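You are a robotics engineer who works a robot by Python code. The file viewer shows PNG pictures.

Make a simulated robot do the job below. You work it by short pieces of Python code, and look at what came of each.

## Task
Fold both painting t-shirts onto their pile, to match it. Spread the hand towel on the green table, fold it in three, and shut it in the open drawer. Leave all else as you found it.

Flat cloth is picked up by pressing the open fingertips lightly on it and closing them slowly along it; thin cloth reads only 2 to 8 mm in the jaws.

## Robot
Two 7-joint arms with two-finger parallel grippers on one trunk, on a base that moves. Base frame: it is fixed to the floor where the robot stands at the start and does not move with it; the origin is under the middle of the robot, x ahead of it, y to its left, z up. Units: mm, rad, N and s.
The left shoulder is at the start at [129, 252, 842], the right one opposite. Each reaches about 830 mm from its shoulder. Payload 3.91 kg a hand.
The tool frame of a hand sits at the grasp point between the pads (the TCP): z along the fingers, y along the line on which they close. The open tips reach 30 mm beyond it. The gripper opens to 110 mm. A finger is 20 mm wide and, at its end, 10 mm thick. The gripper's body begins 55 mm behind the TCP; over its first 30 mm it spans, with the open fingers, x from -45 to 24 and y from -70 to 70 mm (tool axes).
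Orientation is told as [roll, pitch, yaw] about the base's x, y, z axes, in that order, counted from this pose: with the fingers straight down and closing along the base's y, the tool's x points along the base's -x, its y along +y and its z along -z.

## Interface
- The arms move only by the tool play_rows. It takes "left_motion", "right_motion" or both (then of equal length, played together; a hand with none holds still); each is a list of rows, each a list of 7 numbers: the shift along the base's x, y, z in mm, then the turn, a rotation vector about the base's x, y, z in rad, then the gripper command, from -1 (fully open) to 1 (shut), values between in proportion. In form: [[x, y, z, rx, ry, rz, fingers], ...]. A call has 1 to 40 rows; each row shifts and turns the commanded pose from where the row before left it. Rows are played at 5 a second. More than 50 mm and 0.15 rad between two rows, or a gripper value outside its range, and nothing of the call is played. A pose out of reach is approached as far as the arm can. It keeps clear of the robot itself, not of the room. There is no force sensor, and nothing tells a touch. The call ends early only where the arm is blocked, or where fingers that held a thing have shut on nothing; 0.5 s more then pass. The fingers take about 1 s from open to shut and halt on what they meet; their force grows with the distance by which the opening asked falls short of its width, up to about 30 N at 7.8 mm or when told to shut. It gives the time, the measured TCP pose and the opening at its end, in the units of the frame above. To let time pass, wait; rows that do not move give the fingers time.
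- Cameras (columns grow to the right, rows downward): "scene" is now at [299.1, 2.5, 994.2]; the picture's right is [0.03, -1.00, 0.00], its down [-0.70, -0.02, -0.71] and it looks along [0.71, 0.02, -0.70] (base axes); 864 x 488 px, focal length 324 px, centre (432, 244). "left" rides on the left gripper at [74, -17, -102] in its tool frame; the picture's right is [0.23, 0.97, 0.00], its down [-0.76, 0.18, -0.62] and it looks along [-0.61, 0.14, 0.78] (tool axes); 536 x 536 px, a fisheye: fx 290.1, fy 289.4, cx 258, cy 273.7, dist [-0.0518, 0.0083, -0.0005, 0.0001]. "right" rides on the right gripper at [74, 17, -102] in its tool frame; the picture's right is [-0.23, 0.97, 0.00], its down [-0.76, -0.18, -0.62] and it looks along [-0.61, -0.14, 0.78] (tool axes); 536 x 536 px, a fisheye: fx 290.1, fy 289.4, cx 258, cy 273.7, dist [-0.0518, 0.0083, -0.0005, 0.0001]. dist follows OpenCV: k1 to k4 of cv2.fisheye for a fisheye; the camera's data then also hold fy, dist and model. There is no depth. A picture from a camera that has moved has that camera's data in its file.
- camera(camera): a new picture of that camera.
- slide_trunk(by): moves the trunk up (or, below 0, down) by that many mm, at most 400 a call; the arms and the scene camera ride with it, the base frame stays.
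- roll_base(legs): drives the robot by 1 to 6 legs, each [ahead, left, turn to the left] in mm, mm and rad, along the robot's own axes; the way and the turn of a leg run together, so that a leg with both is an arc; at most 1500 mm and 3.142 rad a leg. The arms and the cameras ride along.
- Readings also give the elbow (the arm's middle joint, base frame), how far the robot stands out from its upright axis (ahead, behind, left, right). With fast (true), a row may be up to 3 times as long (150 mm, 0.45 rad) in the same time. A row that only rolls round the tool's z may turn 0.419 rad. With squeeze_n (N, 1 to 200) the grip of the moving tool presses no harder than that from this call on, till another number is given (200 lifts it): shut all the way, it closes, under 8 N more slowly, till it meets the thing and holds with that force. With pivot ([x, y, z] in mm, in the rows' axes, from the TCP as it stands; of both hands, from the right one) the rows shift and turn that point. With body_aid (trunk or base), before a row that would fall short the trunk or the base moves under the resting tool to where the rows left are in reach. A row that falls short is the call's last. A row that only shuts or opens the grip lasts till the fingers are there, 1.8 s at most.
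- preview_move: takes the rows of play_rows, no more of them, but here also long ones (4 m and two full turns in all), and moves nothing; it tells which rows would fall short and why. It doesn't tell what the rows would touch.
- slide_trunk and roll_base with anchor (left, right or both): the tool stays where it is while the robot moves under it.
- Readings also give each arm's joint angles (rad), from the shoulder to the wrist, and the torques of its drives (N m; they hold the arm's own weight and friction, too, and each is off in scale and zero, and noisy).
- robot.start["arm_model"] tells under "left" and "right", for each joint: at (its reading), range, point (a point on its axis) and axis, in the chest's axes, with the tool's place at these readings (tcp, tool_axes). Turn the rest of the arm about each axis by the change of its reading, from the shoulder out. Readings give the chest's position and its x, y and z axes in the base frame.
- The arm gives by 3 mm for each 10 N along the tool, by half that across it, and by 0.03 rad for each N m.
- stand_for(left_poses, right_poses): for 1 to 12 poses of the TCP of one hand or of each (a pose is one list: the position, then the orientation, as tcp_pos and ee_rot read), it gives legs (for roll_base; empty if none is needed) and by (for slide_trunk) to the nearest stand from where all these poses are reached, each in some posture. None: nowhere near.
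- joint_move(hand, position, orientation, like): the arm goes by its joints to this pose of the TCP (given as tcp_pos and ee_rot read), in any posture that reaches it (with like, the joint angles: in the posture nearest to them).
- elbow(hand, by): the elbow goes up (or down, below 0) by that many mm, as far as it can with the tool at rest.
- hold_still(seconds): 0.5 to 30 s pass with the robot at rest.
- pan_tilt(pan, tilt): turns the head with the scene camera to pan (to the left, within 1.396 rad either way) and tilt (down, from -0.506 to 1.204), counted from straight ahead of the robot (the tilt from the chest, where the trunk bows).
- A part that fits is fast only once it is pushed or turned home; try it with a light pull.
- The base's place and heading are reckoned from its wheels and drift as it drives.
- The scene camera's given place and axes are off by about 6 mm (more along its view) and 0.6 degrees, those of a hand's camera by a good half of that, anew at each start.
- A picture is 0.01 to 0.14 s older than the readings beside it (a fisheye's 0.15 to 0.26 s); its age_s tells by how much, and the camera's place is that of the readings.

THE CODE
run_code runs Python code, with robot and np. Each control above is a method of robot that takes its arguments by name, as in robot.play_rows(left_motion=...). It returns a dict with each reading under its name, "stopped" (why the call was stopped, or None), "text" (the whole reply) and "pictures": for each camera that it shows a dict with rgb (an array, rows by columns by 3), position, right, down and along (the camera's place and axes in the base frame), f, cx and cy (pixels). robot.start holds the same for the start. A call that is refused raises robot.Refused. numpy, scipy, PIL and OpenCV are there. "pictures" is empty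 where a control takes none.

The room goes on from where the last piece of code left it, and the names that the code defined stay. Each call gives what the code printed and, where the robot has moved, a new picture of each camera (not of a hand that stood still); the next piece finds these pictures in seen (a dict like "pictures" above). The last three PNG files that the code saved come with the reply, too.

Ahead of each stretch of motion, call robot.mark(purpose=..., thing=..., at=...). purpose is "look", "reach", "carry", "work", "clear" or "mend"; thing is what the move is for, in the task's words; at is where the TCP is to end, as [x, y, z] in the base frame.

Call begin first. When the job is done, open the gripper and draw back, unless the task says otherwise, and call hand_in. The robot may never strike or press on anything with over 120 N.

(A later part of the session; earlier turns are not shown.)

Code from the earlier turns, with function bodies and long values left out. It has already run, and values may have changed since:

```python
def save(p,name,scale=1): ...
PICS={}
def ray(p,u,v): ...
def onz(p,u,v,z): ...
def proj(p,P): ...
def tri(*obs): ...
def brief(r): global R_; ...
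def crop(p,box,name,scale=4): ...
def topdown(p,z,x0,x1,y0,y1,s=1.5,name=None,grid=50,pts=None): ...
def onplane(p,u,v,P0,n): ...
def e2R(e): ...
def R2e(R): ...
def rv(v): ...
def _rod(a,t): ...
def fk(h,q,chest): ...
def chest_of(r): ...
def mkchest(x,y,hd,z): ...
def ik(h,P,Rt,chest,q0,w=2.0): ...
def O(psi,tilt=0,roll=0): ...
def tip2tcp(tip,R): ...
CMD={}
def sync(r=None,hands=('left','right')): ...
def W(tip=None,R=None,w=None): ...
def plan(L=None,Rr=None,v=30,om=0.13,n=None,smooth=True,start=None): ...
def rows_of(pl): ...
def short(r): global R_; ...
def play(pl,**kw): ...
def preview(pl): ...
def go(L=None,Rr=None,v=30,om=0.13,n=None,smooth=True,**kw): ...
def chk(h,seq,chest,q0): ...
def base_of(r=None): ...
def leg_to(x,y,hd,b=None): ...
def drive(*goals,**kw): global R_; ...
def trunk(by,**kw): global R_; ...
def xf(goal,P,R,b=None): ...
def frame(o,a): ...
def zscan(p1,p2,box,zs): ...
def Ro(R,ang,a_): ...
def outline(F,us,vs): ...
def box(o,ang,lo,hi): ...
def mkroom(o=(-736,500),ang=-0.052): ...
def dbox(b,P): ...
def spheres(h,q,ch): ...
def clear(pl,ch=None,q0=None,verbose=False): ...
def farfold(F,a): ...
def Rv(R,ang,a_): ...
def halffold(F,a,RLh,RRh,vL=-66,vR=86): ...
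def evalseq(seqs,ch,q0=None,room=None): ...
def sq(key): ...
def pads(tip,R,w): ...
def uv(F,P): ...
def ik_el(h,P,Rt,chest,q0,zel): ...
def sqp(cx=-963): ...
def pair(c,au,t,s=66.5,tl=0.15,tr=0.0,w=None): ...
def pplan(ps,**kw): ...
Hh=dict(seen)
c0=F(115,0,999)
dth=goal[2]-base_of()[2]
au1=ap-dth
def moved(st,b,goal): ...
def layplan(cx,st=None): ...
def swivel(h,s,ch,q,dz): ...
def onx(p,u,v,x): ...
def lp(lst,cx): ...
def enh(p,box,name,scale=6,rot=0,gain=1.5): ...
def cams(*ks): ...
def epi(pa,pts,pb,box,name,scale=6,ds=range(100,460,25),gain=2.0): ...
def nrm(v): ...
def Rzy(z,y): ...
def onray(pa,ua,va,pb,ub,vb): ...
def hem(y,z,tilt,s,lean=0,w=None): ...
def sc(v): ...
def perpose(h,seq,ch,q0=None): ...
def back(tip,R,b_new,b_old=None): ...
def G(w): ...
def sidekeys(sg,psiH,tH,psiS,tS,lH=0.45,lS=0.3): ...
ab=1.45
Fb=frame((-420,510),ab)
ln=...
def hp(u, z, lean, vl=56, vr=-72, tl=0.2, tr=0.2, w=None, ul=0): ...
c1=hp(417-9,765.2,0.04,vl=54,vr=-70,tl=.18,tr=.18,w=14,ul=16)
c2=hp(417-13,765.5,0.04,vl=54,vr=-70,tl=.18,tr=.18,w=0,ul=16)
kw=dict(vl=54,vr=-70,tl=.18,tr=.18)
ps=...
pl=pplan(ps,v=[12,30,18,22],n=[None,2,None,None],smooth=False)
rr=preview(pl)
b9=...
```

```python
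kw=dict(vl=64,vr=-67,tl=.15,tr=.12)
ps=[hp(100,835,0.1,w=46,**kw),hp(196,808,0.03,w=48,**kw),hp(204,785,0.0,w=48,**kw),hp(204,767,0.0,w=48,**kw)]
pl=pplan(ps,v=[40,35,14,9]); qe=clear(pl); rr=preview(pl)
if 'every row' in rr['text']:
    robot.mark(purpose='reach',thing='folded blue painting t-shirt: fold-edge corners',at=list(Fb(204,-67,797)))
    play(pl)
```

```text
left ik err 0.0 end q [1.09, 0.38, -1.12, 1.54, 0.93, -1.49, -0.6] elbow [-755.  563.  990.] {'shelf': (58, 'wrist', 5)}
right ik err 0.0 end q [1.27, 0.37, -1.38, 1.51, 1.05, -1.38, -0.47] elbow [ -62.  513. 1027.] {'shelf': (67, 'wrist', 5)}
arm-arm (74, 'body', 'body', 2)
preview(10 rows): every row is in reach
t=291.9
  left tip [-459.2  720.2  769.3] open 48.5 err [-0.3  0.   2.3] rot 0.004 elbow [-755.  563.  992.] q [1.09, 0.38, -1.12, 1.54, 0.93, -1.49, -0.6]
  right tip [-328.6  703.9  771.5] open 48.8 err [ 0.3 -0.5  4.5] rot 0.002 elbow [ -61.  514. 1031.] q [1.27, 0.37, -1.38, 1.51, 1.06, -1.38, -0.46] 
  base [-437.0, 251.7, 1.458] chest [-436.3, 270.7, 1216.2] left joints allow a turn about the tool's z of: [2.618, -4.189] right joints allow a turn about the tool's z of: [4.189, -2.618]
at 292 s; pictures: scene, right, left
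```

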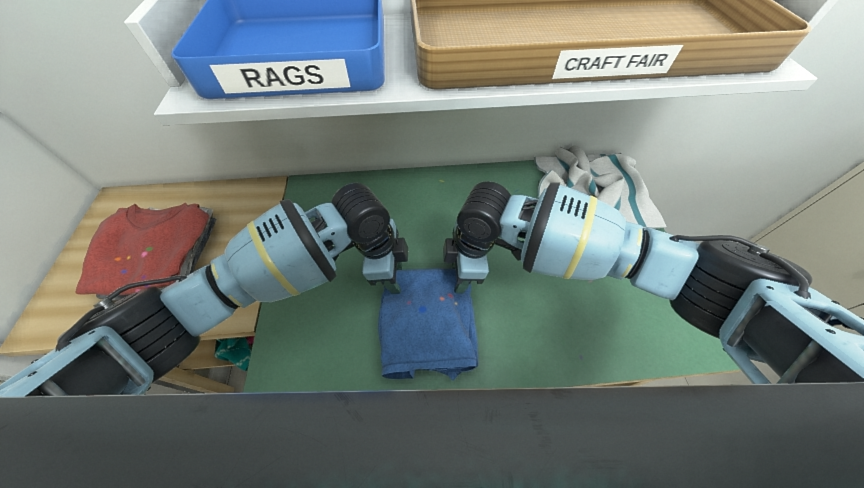

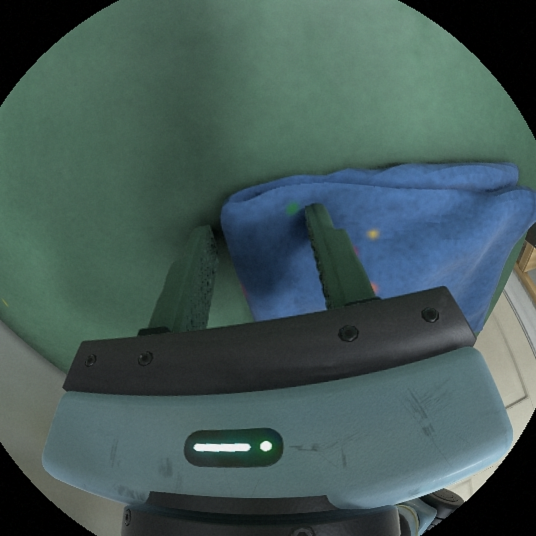

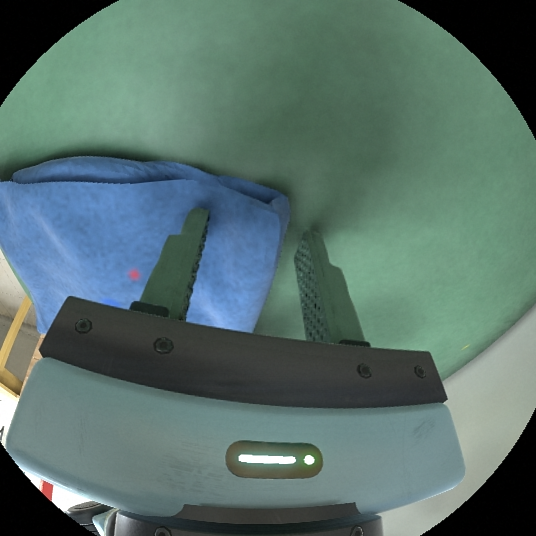

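```python
c1=hp(204-13,767,0.0,w=16,**kw); c2=hp(204-18,767.5,0.0,w=0,**kw)
robot.mark(purpose='reach',thing='folded blue painting t-shirt: pinch fold-edge corners',at=list(Fb(186,-67,797)))
r=go([c1[0],c2[0],W()],[c1[1],c2[1],W()],n=[5,1,1],smooth=False)
print(c0,dth,au1,Hh)
bb=cams('scene')['scene']
topdown(b9['scene'],825,-1150,-750,650,1050,2.2,'a.png',grid=25)
```

```text
t=293.7
  left tip [-460.6  703.3  770.6] open 8.2 err [0.4 0.9 3. ] rot 0.005 elbow [-764.  556.  987.] q [1.07, 0.41, -1.13, 1.62, 0.92, -1.5, -0.56]
  right tip [-332.   688.2  771.7] open 7.3 err [-0.9  1.6  4.2] rot 0.003 elbow [ -54.  509. 1027.] q [1.26, 0.39, -1.39, 1.58, 1.04, -1.39, -0.41] 
  base [-437.0, 251.7, 1.458] chest [-436.2, 271.4, 1216.0] left joints allow a turn about the tool's z of: [2.618, -4.189] right joints allow a turn about the tool's z of: [4.189, -2.618]
[-577.8  624.7  999. ] 0.30499999999999994 -1.8757963267948965 {'scene': {'position': array([-610. ,  348.4, 1377.3]), 'right': array([ 1. ,  0.1, -0. ]), 'down': array([ 0.1, -0.7, -0.7]), 'along': array([-0.1,  0.7, -0.8]), 'f': 324.0, 'cx': 432.0, 'cy': 244.0, 'age_s': 0.028, 'rgb': array([[[205, 214, 210],
        [205, 216, 213],
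        [206, 217, 212],
        ...,
        [242, 247, 242],
        [242, 247, 242],
        [243, 248, 244]],

       [[204, 214, 210],
        [205, 215, 212],
        [206, 216, 212],
        ...,
        [242, 247, 242],
        [242, 246, 242],
        [241, 246, 241]],

       [[205, 214, 211],
        [206, 215, 212],
        [206, 216, 212],
        ...,
        [242, 247, 242],
        [242, 248, 242],
        [243, 248, 242]],

       ...,

       [[ 74,  79,  78],
        [ 73,  78,  76],
        [ 74,  79,  77],
        ...,
        [111, 157, 131],
        [109, 156, 129],
        [110, 157, 129]],

       [[ 73,  78,  77],
        [ 74,  78,  76],
        [ 75,  79,  77],
        ...,
        [112, 158, 132],
        [111, 157, 131],
        [110, 156, 129]],

       [[ 71,  76,  75],
        [ 74,  79,  77],
        [ 73,  78,  77],
        ...,
        [111, 157, 131],
        [111, 157, 131],
        [109, 155, 129]]], shape=(488, 864, 3), dtype=uint8)}, 'right': {'position': array([-518.7,  745.9, 1133.3]), 'right': array([ 0.9, -0.3, -0.2]), 'down': array([-0.2, -0.8,  0.6]), 'along': array([-0.4, -0.5, -0.8]), 'f': 290.1, 'cx': 258.0, 'cy': 273.7, 'fy': 289.4, 'dist': array([-0.1,  0. , -0. ,  0. ]), 'model': 'fisheye', 'age_s': 0.238, 'rgb': array([[[3, 3, 2],
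        [2, 1, 1],
        [2, 2, 3],
        ...,
        [1, 1, 2],
        [0, 0, 0],
        [0, 0, 0]],

       [[2, 1, 0],
        [3, 3, 3],
        [2, 2, 2],
        ...,
        [0, 2, 0],
        [2, 1, 1],
        [2, 2, 2]],

       [[2, 1, 1],
        [2, 2, 3],
        [0, 0, 0],
        ...,
        [1, 2, 0],
        [1, 1, 1],
        [0, 0, 1]],

       ...,

       [[0, 1, 3],
        [0, 0, 0],
        [0, 0, 1],
        ...,
        [1, 0, 1],
        [1, 0, 1],
        [1, 1, 1]],

       [[1, 0, 3],
        [1, 0, 2],
        [2, 2, 3],
        ...,
        [0, 0, 0],
        [1, 0, 1],
        [1, 0, 1]],

       [[0, 0, 0],
        [1, 1, 2],
        [3, 3, 3],
        ...,
        [1, 2, 1],
        [1, 2, 1],
        [2, 2, 2]]], shape=(536, 536, 3), dtype=uint8)}, 'left': {'position': array([-556.1,  462.1, 1111.8]), 'right': array([-1. , -0.1,  0.2]), 'down': array([0. , 0.7, 0.8]), 'along': array([-0.2,  0.7, -0.6]), 'f': 290.1, 'cx': 258.0, 'cy': 273.7, 'fy': 289.4, 'dist': array([-0.1,  0. , -0. ,  0. ]), 'model': 'fisheye', 'age_s': 0.225, 'rgb': array([[[0, 0, 0],
        [0, 0, 0],
        [0, 0, 1],
        ...,
        [1, 1, 1],
        [1, 0, 2],
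        [0, 0, 0]],

       [[0, 0, 0],
        [0, 0, 0],
        [0, 0, 0],
        ...,
        [1, 1, 1],
        [1, 1, 2],
        [1, 2, 1]],

       [[0, 0, 0],
        [0, 0, 0],
        [0, 0, 0],
        ...,
        [0, 0, 1],
        [1, 0, 1],
        [3, 1, 1]],

       ...,

       [[0, 0, 0],
        [2, 2, 2],
        [1, 1, 2],
        ...,
        [0, 0, 0],
        [0, 0, 0],
        [1, 0, 1]],

       [[0, 0, 0],
        [0, 0, 0],
        [0, 0, 1],
        ...,
        [0, 0, 0],
        [0, 0, 0],
        [0, 0, 1]],

       [[0, 0, 0],
        [0, 0, 0],
        [0, 0, 0],
        ...,
        [0, 0, 0],
        [2, 1, 1],
        [1, 0, 1]]], shape=(536, 536, 3), dtype=uint8)}}
at 294 s; pictures: scene, right, left, a.png
```

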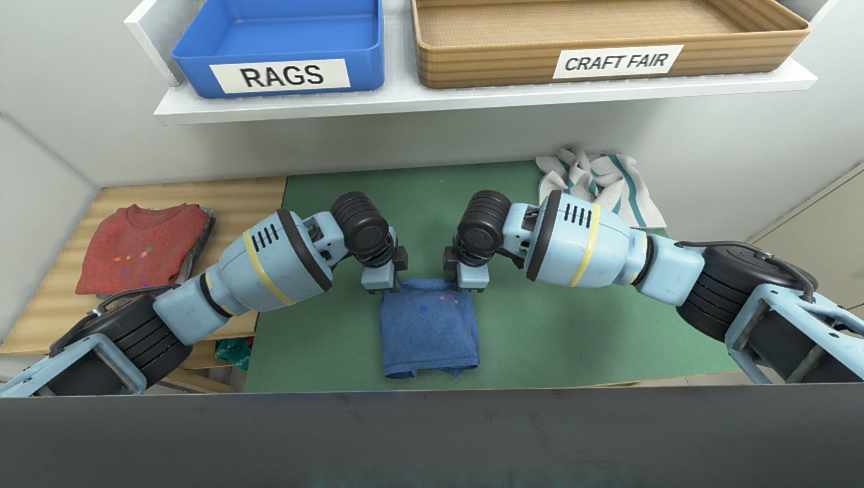

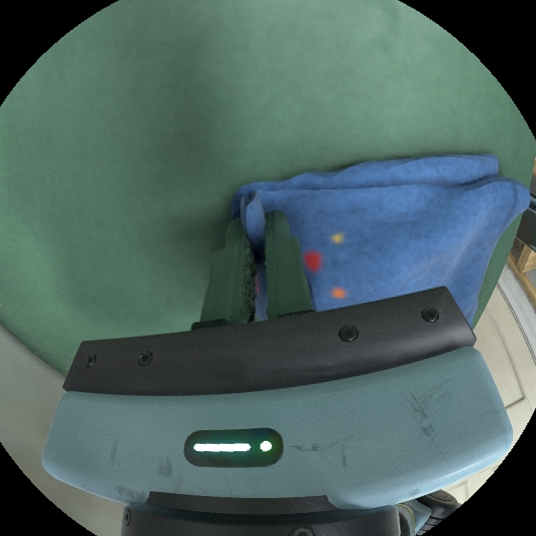

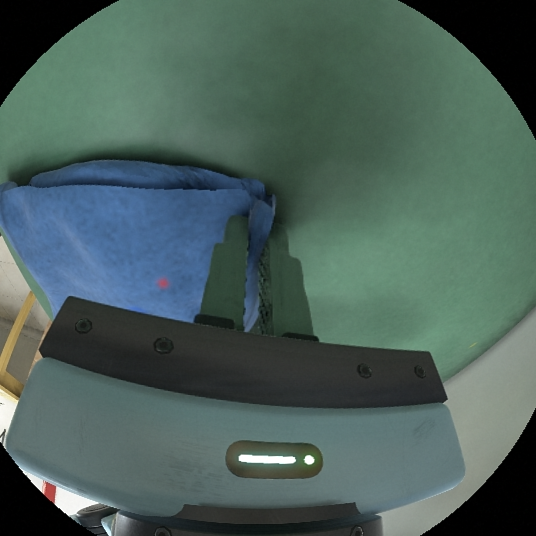

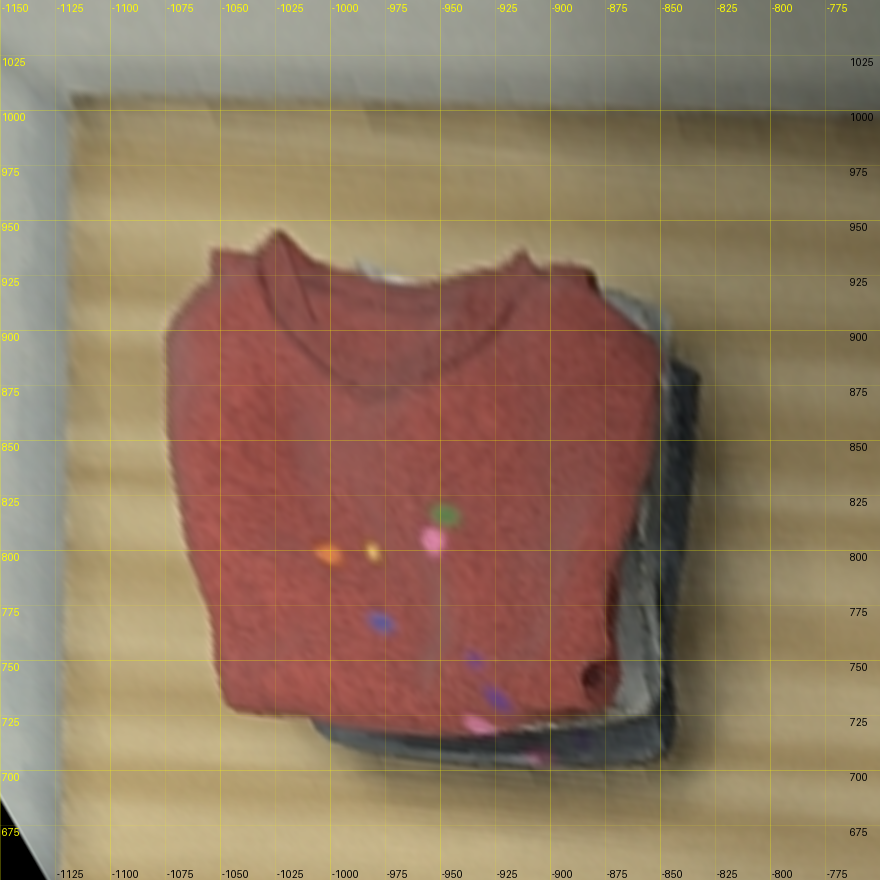

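```python
BP=(-685,215,1.9)
cpre,_=back((-885,635,1045),np.eye(3),BP); au_pre=-np.pi/2-(BP[2]-base_of()[2]); print(cpre,au_pre)
ps=[hp(165,825,0.08,**kw),hp(125,915,0.25,**kw),pair((cpre+Fb(125,0,915))/2+[0,0,25],(au_pre+ab-np.pi)/2,0.42,s=65.5,tr=0.1),pair(cpre,au_pre,0.55,s=65.5,tr=0.08)]
plL=pplan(ps,v=[22,28,28,25]); qe=clear(plL); rr=preview(plL)
st={h:dict(p=plL[h][-1][0],R=plL[h][-1][1],w=0) for h in plL}
ch0=chest_of(R_)
# clearance on the way
for f_ in (0.25,0.5,0.75,1):
    bb=base_of()*(1-f_)+np.array(BP)*f_; s2=moved(st,base_of(),bb)
    clear({h:[(s2[h]['p'],s2[h]['R'],0)] for h in s2},mkchest(*bb,1215),qe)
s2=moved(st,base_of(),BP); chP=mkchest(*BP,1215)
lst=[(780,1052,0.9),(918,1045,1.1),(920,1020,1.05),(897,997,.97),(872,974,.88),(835,936,.75),(805,894,.6),(792,858,.45),(778,854,.45),(725,850,.3)]
pl2=pplan(lp(lst,-960),v=30,start=s2)
print('as is'); clear(pl2,chP,qe)
for dl,dr in [(-80,0),(-120,-60),(-160,-100)]:
    q2={'left':swivel('left',s2['left'],chP,qe['left'],dl),'right':swivel('right',s2['right'],chP,qe['right'],dr)}
    print(dl,dr,[round(fk(h,q2[h],chP)[2][3][2]) for h in q2]); clear(pl2,chP,q2)
```

```text
[-438.1  716.9 1045. ] -2.0127963267948967
left ik err 0.0 end q [1.34, 0.65, -0.86, 2.16, 1.03, -1.63, -0.73] elbow [-838.  588. 1083.] {'shelf': (19, 'body', 13)}
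right ik err 0.0 end q [1.72, 0.19, -1.35, 2.02, 0.95, -1.99, 0.35] elbow [-112.  583. 1161.] {}
arm-arm (69, 'body', 'body', 13)
preview(14 rows): every row is in reach
left ik err 0.0 end q [1.35, 0.66, -0.86, 2.18, 1.03, -1.64, -0.73] elbow [-935.  536. 1082.] {'shelf': (45, 'body', 0)}
right ik err 0.0 end q [1.74, 0.19, -1.36, 2.04, 0.97, -1.99, 0.38] elbow [-212.  616. 1165.] {}
arm-arm (69, 'body', 'body', 0)
left ik err 0.0 end q [1.35, 0.66, -0.86, 2.18, 1.03, -1.64, -0.73] elbow [-1027.   476.  1082.] {}
right ik err 0.0 end q [1.74, 0.19, -1.36, 2.04, 0.97, -1.99, 0.38] elbow [-317.  636. 1165.] {}
arm-arm (69, 'body', 'body', 0)
left ik err 0.0 end q [1.35, 0.66, -0.86, 2.18, 1.03, -1.64, -0.73] elbow [-1113.   414.  1082.] {'lwall': (42, 'elbow', 0), 'handle': (26, 'elbow', 0)}
right ik err 0.0 end q [1.74, 0.19, -1.36, 2.04, 0.97, -1.99, 0.38] elbow [-425.  651. 1165.] {'shelf': (67, 'elbow', 0)}
arm-arm (69, 'body', 'body', 0)
left ik err 0.0 end q [1.35, 0.66, -0.86, 2.18, 1.03, -1.64, -0.73] elbow [-1193.   350.  1082.] {'lwall': (-35, 'elbow', 0), 'handle': (27, 'elbow', 0)}
right ik err 0.0 end q [1.74, 0.19, -1.36, 2.04, 0.97, -1.99, 0.38] elbow [-535.  661. 1165.] {'shelf': (62, 'elbow', 0)}
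arm-arm (69, 'body', 'body', 0)
as is
left ik err 0.0 end q [1.25, 0.51, -1.0, 1.43, 1.02, -1.35, -1.2] elbow [-1153.   367.  1040.] {'lwall': (-42, 'elbow', 1), 'handle': (0, 'elbow', 7)}
right ik err 0.0 end q [1.52, 0.06, -1.51, 1.3, 0.9, -1.43, 0.01] elbow [-570.  631. 1090.] {'shelf': (40, 'fore', 11)}
arm-arm (70, 'body', 'body', 0)
-80 0 [1000, 1165]
left ik err 0.0 end q [1.05, 0.34, -0.6, 1.43, 0.74, -1.56, -1.38] elbow [-1101.   363.   986.] {'lwall': (26, 'elbow', 2), 'handle': (34, 'elbow', 6)}
right ik err 0.0 end q [1.54, 0.06, -1.53, 1.3, 0.92, -1.42, 0.02] elbow [-570.  632. 1093.] {'shelf': (40, 'fore', 11)}
arm-arm (70, 'body', 'body', 0)
-120 -60 [990, 1163]
left ik err 0.0 end q [1.03, 0.3, -0.54, 1.43, 0.69, -1.59, -1.41] elbow [-1091.   364.   979.] {'lwall': (39, 'elbow', 3), 'handle': (42, 'elbow', 4)}
right ik err 0.0 end q [1.53, 0.06, -1.52, 1.3, 0.91, -1.42, 0.02] elbow [-570.  632. 1092.] {'shelf': (40, 'fore', 11)}
arm-arm (70, 'body', 'body', 0)
-160 -100 [988, 1161]
left ik err 0.0 end q [1.02, 0.3, -0.54, 1.43, 0.69, -1.59, -1.42] elbow [-1090.   364.   979.] {'lwall': (40, 'elbow', 2), 'handle': (42, 'elbow', 4)}
right ik err 0.0 end q [1.53, 0.06, -1.52, 1.3, 0.91, -1.42, 0.02] elbow [-570.  631. 1091.] {'shelf': (40, 'fore', 11)}
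arm-arm (70, 'body', 'body', 0)
at 294 s; pictures: scene
```

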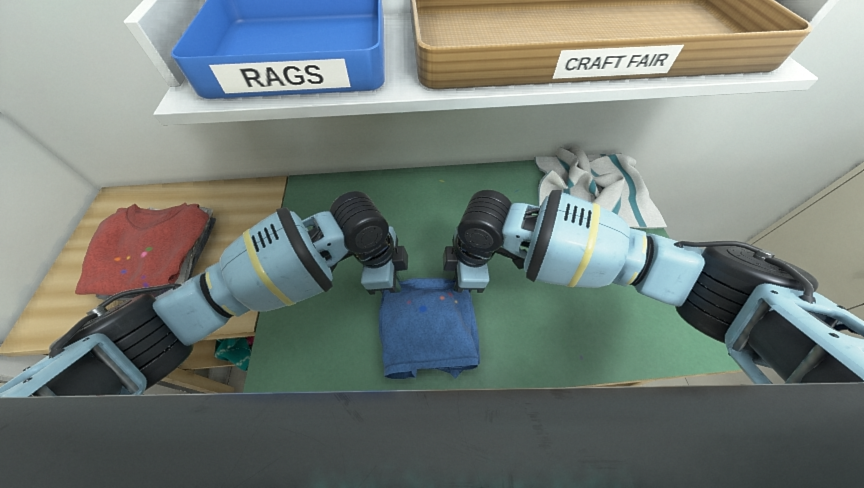

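```python
for cpost,ln_ in [((-905,675,1025),1.0),((-880,685,1025),0.9)]:
    cpre,_=back(cpost,np.eye(3),BP); print('=====',cpre)
    ps=[hp(168,822,0.1,**kw),hp(140,905,0.35,**kw),pair(np.r_[(cpre[:2]*0.3+0.7*Fb(140,0,0)[:2]),985],(au_pre+ab-np.pi)/2,0.68,s=65.5,tr=0.1),pair(cpre,au_pre,ln_,s=65.5,tr=0.08)]
    plL=pplan(ps,v=[22,28,28,25]); qe=clear(plL)
    st={h:dict(p=plL[h][-1][0],R=plL[h][-1][1],w=0) for h in plL}
    s2=moved(st,base_of(),BP)
    pl2=pplan(lp(lst,-960),v=30,start=s2)
    for dl,dr in [(-120,0),(-160,-100)]:
        q2={'left':swivel('left',s2['left'],chP,qe['left'],dl),'right':swivel('right',s2['right'],chP,qe['right'],dr)}
        print(dl,dr,[np.round(fk(h,q2[h],chP)[2][3]) for h in q2],[np.round(q2[h],2).tolist() for h in q2]); clear(pl2,chP,q2)
```

```text
===== [-439.1  761.6 1025. ]
left ik err 0.0 end q [1.19, 0.84, -1.0, 2.24, 0.54, -1.09, -0.68] elbow [-890.  542. 1067.] {'shelf': (21, 'body', 14)}
right ik err 0.0 end q [1.75, 0.12, -1.67, 1.98, 0.49, -1.99, 0.4] elbow [-136.  588. 1163.] {}
arm-arm (69, 'body', 'body', 14)
-120 0 [array([-1113.,   282.,   944.]), array([-562.,  655., 1173.])] [[0.77, 0.44, -0.44, 2.25, 0.49, -1.38, -1.19], [1.8, 0.11, -1.69, 2.0, 0.53, -1.99, 0.45]]
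left ik err 0.0 end q [1.04, 0.32, -0.57, 1.43, 0.72, -1.57, -1.39] elbow [-1097.   364.   983.] {'lwall': (35, 'elbow', 2), 'handle': (38, 'elbow', 5)}
right ik err 0.0 end q [1.55, 0.06, -1.54, 1.3, 0.93, -1.41, 0.03] elbow [-571.  633. 1096.] {'shelf': (40, 'fore', 10)}
arm-arm (70, 'body', 'body', 0)
-160 -100 [array([-1008.,   295.,   905.]), array([-558.,  655., 1163.])] [[0.66, 0.1, -0.2, 2.25, 0.38, -1.54, -1.54], [1.77, 0.12, -1.67, 2.0, 0.5, -1.99, 0.42]]
left ik err 0.0 end q [0.94, 0.1, -0.26, 1.43, 0.42, -1.71, -1.61] elbow [-1032.   371.   955.] {'lwall': (45, 'cam', 9), 'handle': (57, 'cam', 23)}
right ik err 0.0 end q [1.53, 0.06, -1.51, 1.3, 0.91, -1.43, 0.02] elbow [-570.  631. 1090.] {'shelf': (40, 'fore', 10)}
arm-arm (70, 'body', 'body', 0)
===== [-412.2  759.9 1025. ]
left ik err 0.0 end q [1.26, 0.72, -1.01, 2.18, 0.63, -1.23, -0.69] elbow [-857.  568. 1067.] {'shelf': (12, 'body', 14)}
right ik err 0.0 end q [1.67, 0.22, -1.53, 2.04, 0.5, -1.99, 0.29] elbow [-103.  577. 1140.] {'shelf': (66, 'body', 14)}
arm-arm (69, 'body', 'body', 14)
-120 0 [array([-1081.,   320.,   944.]), array([-526.,  660., 1148.])] [[0.85, 0.31, -0.46, 2.2, 0.46, -1.55, -1.2], [1.71, 0.22, -1.56, 2.06, 0.54, -1.99, 0.33]]
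left ik err 0.0 end q [1.01, 0.28, -0.5, 1.43, 0.66, -1.61, -1.44] elbow [-1084.   364.   975.] {'lwall': (45, 'cam', 9), 'handle': (48, 'elbow', 4)}
right ik err 0.0 end q [1.49, 0.06, -1.46, 1.3, 0.86, -1.46, -0.01] elbow [-570.  627. 1081.] {'shelf': (40, 'fore', 10)}
arm-arm (70, 'body', 'body', 0)
-160 -100 [array([-958.,  330.,  913.]), array([-522.,  659., 1138.])] [[0.71, -0.07, -0.2, 2.2, 0.25, -1.7, -1.61], [1.67, 0.23, -1.53, 2.06, 0.5, -1.99, 0.3]]
left ik err 0.0 end q [0.92, 0.01, -0.13, 1.43, 0.29, -1.75, -1.71] elbow [-1004.   377.   950.] {'lwall': (45, 'cam', 9), 'handle': (57, 'cam', 23)}
right ik err 0.0 end q [1.47, 0.06, -1.43, 1.3, 0.83, -1.47, -0.02] elbow [-570.  624. 1075.] {'shelf': (41, 'fore', 10)}
arm-arm (70, 'body', 'body', 0)
at 294 s; pictures: none, as the robot has not moved
```

```python
cpre=np.array([-415.,732,1025]); au_pre=-1.83
ps=[hp(168,822,0.1,**kw),hp(140,905,0.35,**kw),pair(np.r_[(cpre[:2]*0.3+0.7*Fb(140,0,0)[:2]),985],(au_pre+ab-np.pi)/2,0.64,s=65.5,tr=0.1),pair(cpre,au_pre,0.9,s=65.5,tr=0.08)]
plL=pplan(ps,v=[20,26,26,22],om=0.11); qe=clear(plL); rr=preview(plL)
if 'every row' in rr['text']:
    robot.mark(purpose='carry',thing='folded blue painting t-shirt to its pile',at=[-895,752,880])
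    play(plL)
    b10=PICS['b10']=cams()
```

```text
left ik err 0.0 end q [1.25, 0.68, -1.07, 2.34, 0.45, -1.49, -0.43] elbow [-844.  571. 1058.] {'shelf': (57, 'body', 14)}
right ik err 0.0 end q [1.59, 0.31, -1.47, 2.19, 0.42, -1.92, 0.12] elbow [ -74.  562. 1117.] {}
arm-arm (69, 'body', 'body', 14)
preview(15 rows): every row is in reach
t=297.2
  left tip [-478.8  749.1 1025.6] open 7.6 err [-0.4  0.3  0.7] rot 0.005 elbow [-845.  572. 1060.] q [1.26, 0.68, -1.08, 2.34, 0.45, -1.49, -0.42]
  right tip [-351.5  715.1 1026.3] open 6.9 err [ 0.1 -0.1  1.3] rot 0.005 elbow [ -73.  568. 1138.] q [1.66, 0.31, -1.53, 2.19, 0.48, -1.9, 0.19] 
  base [-437.0, 251.7, 1.458] chest [-436.3, 271.9, 1215.8] left joints allow a turn about the tool's z of: [3.84, -3.142] right joints allow a turn about the tool's z of: [3.142, -4.014]
at 297 s; pictures: scene, right, left
```

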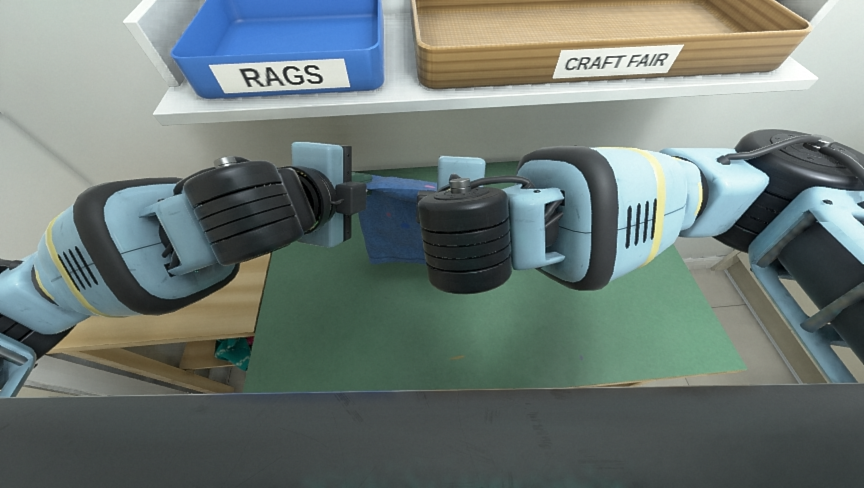

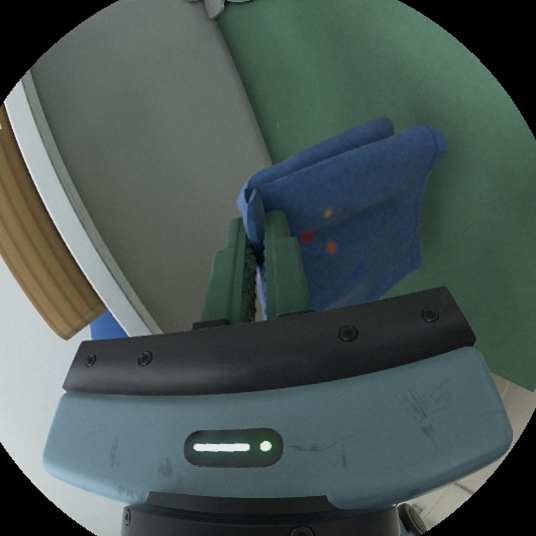

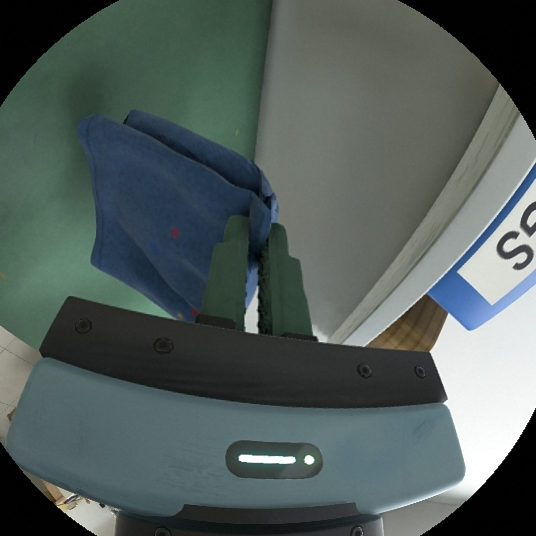

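```python
print('hem L',tri((b10['left'],81,128),(b10['right'],419,266)),tri((b10['left'],81,128),(b10['scene'],371,263)))
print('hem R',tri((b10['left'],91,263),(b10['right'],445,143)))
enh(b10['left'],(60,90,300,330),'a.png',4,gain=2.0)
enh(b10['right'],(220,100,470,330),'b.png',4,gain=2.0)
qe={h:np.array(R_[h+'_joint angles']) for h in ('left','right')}
s2=moved(CMD,base_of(),BP)
lst=[(790,1050,0.98),(918,1045,1.1),(920,1020,1.05),(897,997,.97),(872,974,.88),(835,936,.75),(805,894,.6),(792,858,.45),(778,854,.45),(725,850,.3)]
pl2=pplan(lp(lst,-960),v=30,start=s2)
for dl,dr in [(-120,0),(-120,-80)]:
    q2={'left':swivel('left',s2['left'],chP,qe['left'],dl),'right':swivel('right',s2['right'],chP,qe['right'],dr)}
    print(dl,dr,[np.round(fk(h,q2[h],chP)[2][3]) for h in q2],[np.round(q2[h],2).tolist() for h in q2]); clear(pl2,chP,q2)
```

```text
hem L (array([-495.6,  723.4,  850. ]), [0.4417577633914165, 0.4417577633913773]) (array([-497.2,  720.3,  847. ]), [3.9823328104429625, 3.9823328104432547])
hem R (array([-353.1,  672.2,  856.5]), [0.4019370319194108, 0.40193703191939234])
-120 0 [array([-1077.,   312.,   937.]), array([-494.,  662., 1134.])] [[0.82, 0.31, -0.58, 2.35, 0.24, -1.69, -0.96], [1.66, 0.31, -1.53, 2.2, 0.47, -1.91, 0.2]]
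left ik err 0.0 end q [1.03, 0.31, -0.56, 1.43, 0.71, -1.58, -1.4] elbow [-1095.   364.   982.] {'lwall': (44, 'elbow', 4), 'handle': (44, 'elbow', 6)}
right ik err 0.0 end q [1.46, 0.06, -1.41, 1.3, 0.82, -1.48, -0.03] elbow [-570.  623. 1072.] {'shelf': (41, 'fore', 11)}
arm-arm (70, 'body', 'body', 0)
-120 -80 [array([-1077.,   312.,   937.]), array([-494.,  642., 1073.])] [[0.82, 0.31, -0.58, 2.35, 0.24, -1.69, -0.96], [1.45, 0.29, -1.34, 2.2, 0.3, -1.99, -0.02]]
left ik err 0.0 end q [1.03, 0.31, -0.56, 1.43, 0.71, -1.58, -1.4] elbow [-1095.   364.   982.] {'lwall': (44, 'elbow', 4), 'handle': (44, 'elbow', 6)}
right ik err 0.0 end q [1.32, 0.02, -1.2, 1.3, 0.63, -1.59, -0.15] elbow [-574.  601. 1036.] {'shelf': (45, 'fore', 11)}
arm-arm (70, 'body', 'body', 0)
at 297 s; pictures: a.png, b.png
```

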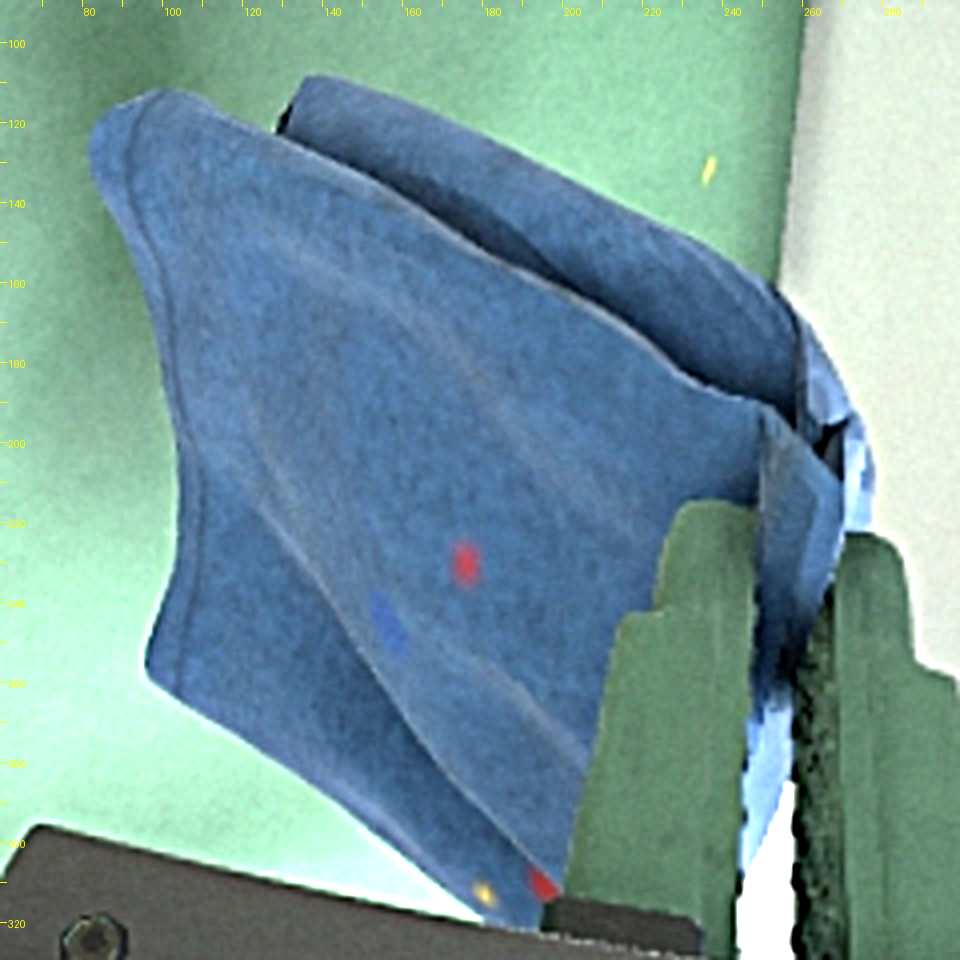

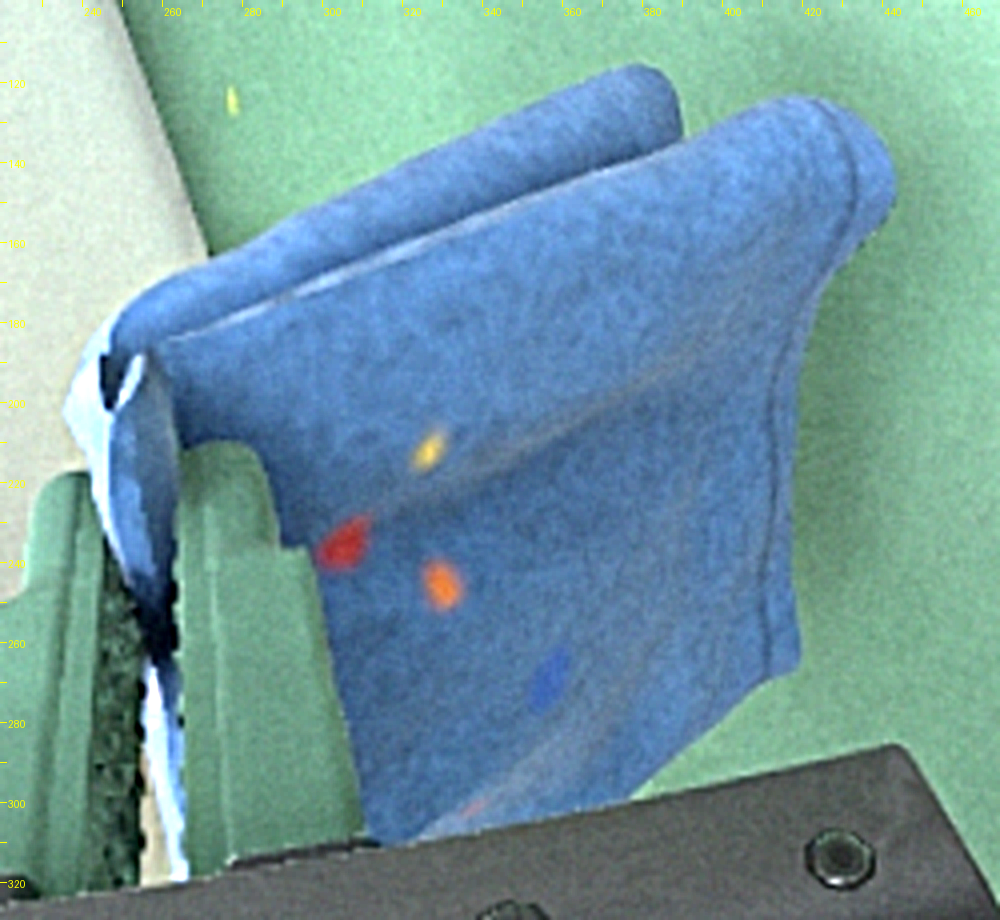

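```python
robot.mark(purpose='carry',thing='folded blue painting t-shirt to its pile',at=[-895,752,880])
r=robot.elbow(hand='left',by=-120); short(r)
if r['left_elbow'][2]<965:
    drive(BP)
    b11=PICS['b11']=cams()
    topdown(b11['scene'],820,-1150,-750,650,1050,2.2,'a.png',grid=25)
```

```text
t=299.0
  left tip [-478.6  748.6 1025.8] open 7.6 err [-0.3 -0.1  0.9] rot 0.005 elbow [-750.  506.  940.] q [0.82, 0.32, -0.58, 2.34, 0.25, -1.69, -0.96]
  right tip [-351.6  715.  1026.2] open 6.9 err [-0.  -0.2  1.2] rot 0.004 elbow [ -72.  568. 1138.] q [1.66, 0.31, -1.53, 2.19, 0.48, -1.89, 0.19] 
  base [-437.0, 251.7, 1.458] chest [-436.3, 271.7, 1216.2]
t=302.3
  left tip [-943.9  647.2 1025.7] open 7.6 err [0. 0. 0.] rot 0.000 elbow [-1086.   312.   941.] q [0.82, 0.32, -0.58, 2.34, 0.25, -1.69, -0.96]
  right tip [-815.2  670.8 1026.6] open 6.9 err [0. 0. 0.] rot 0.000 elbow [-498.  658. 1138.] q [1.66, 0.32, -1.53, 2.19, 0.48, -1.89, 0.19] 
  base [-694.5, 215.2, 1.898] chest [-701.7, 233.7, 1216.3]
at 302 s; pictures: scene, right, left, a.png
```

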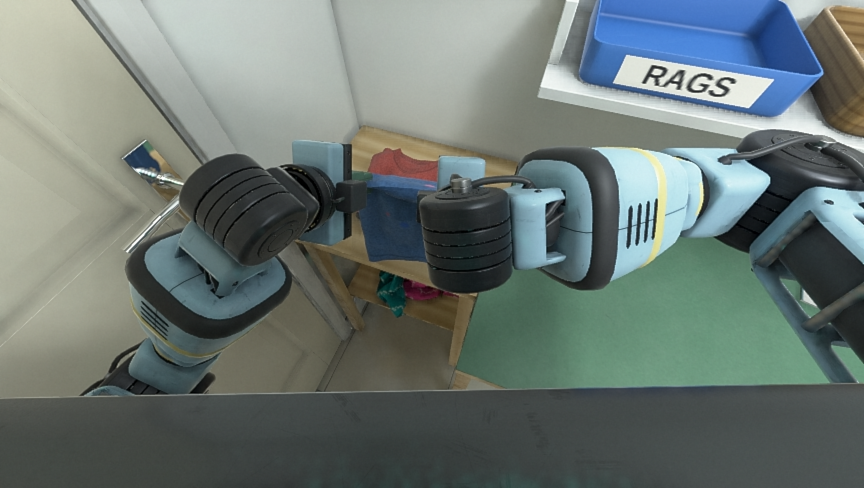

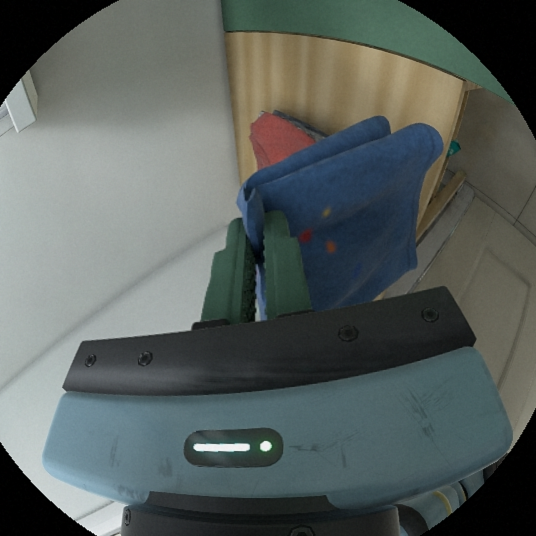

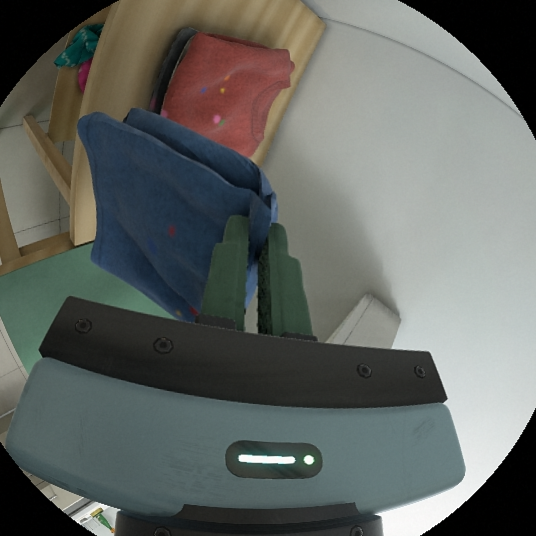

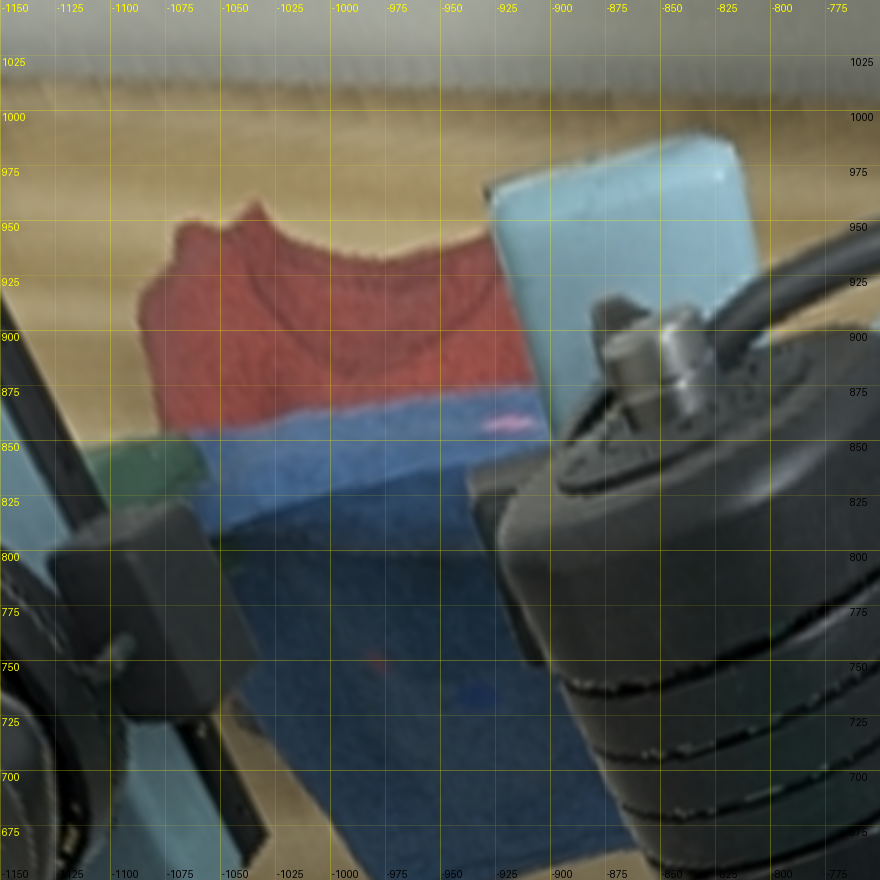

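```python
enh(b11['left'],(130,10,330,180),'a.png',5,gain=1.3)
enh(b11['right'],(235,95,345,180),'b.png',8,gain=1.2)
enh(b11['scene'],(355,135,455,195),'c.png',9,gain=1.2)
```

```text
at 302 s; pictures: a.png, b.png, c.png
```

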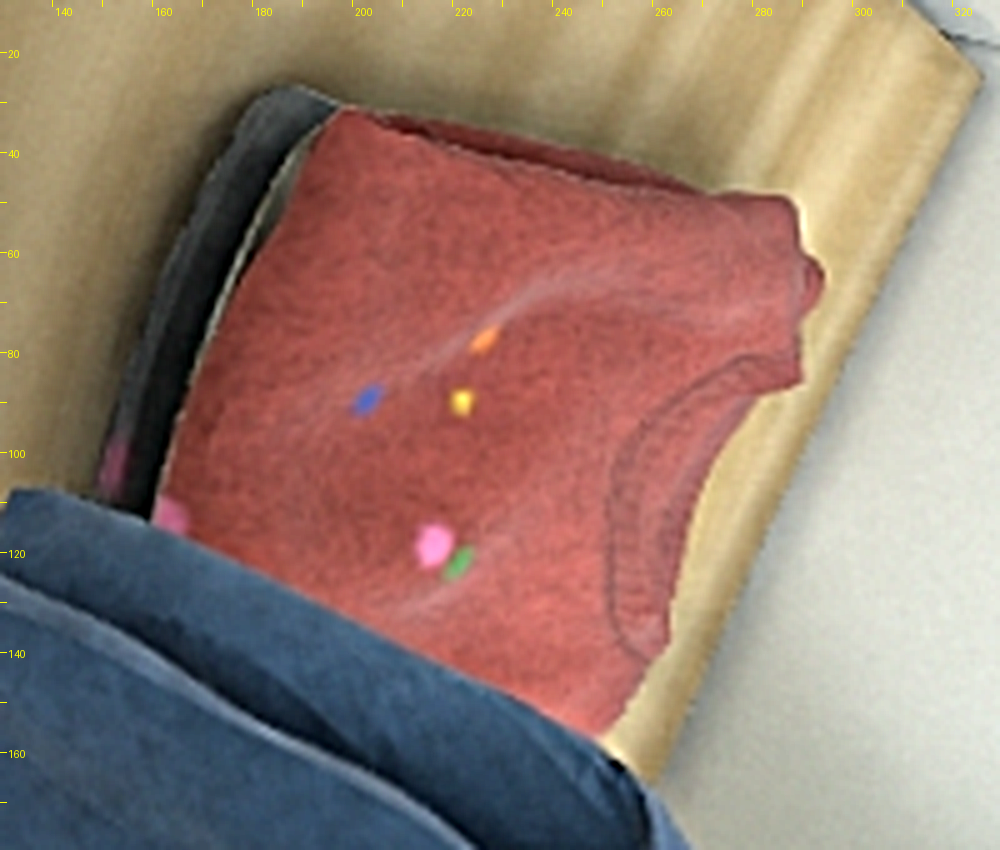

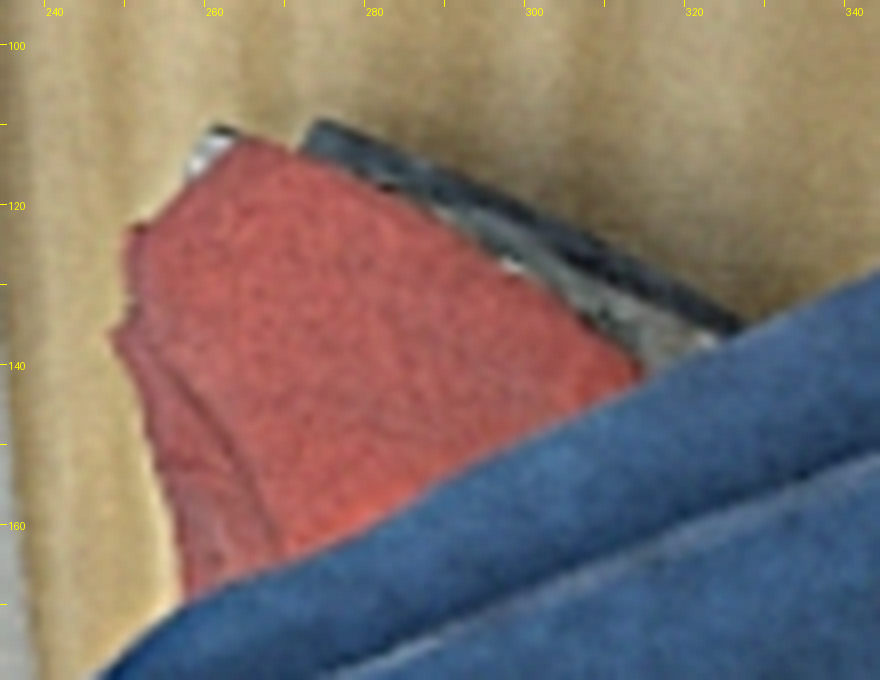

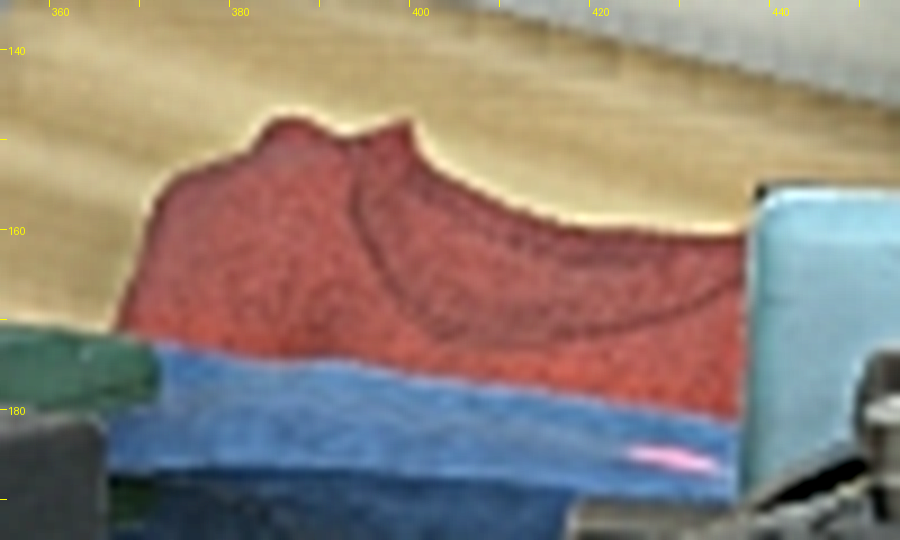

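```python
print('neck L',tri((b11['left'],290,86),(b11['scene'],400,147.5)))
print('neck R',tri((b11['left'],263,139),(b11['right'],248,136.5)))
s9=b9['scene']
for nm,pl_,P9 in [('orange',(226.5,77),(-1001,798)),('yellow',(222,90),(-981,799)),('blue',(203,89.5),(-977,767)),('pink',(216.5,118.5),(-953,804)),('green',(221.5,122),(-948,816)),('neckL',(290,86),(-1024,945)),('corner nl',(198,31),(-1046,728))]:
    u_,v_=proj(s9,np.array([*P9,825.])); print(nm,tri((b11['left'],*pl_),(s9,u_,v_)))
topdown(b11['left'],820,-1150,-750,650,1050,2.2,'a.png',grid=25)
topdown(b11['left'],768,-1150,-750,650,1050,2.2,'b.png',grid=25)
topdown(b11['right'],815,-1150,-750,650,1050,2.2,'c.png',grid=25)
```

```text
neck L (array([-1029. ,   952.3,   821.9]), [4.236050522292027, 4.236050522291867])
neck R (array([-917.9,  957.3,  810.3]), [4.6933084160589775, 4.6933084160592475])
orange (array([-1009.4,   804.1,   817.5]), [0.5000893028781527, 0.5000893028780713])
yellow (array([-990.2,  805.8,  816.4]), [0.45122469105411617, 0.45122469105382956])
blue (array([-986.4,  773.7,  816.3]), [0.6470194190702037, 0.647019419070292])
pink (array([-951.2,  802.8,  827.1]), [0.36152654279308993, 0.3615265427929857])
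green (array([-946.7,  815. ,  826.6]), [0.222432824466264, 0.22243282446618523])
neckL (array([-1027.2,   947.7,   821.3]), [0.7862150494231823, 0.7862150494228548])
corner nl (array([-1057.8,   735.1,   815.4]), [1.114929450081081, 1.1149294500812341])
at 302 s; pictures: a.png, b.png, c.png
```

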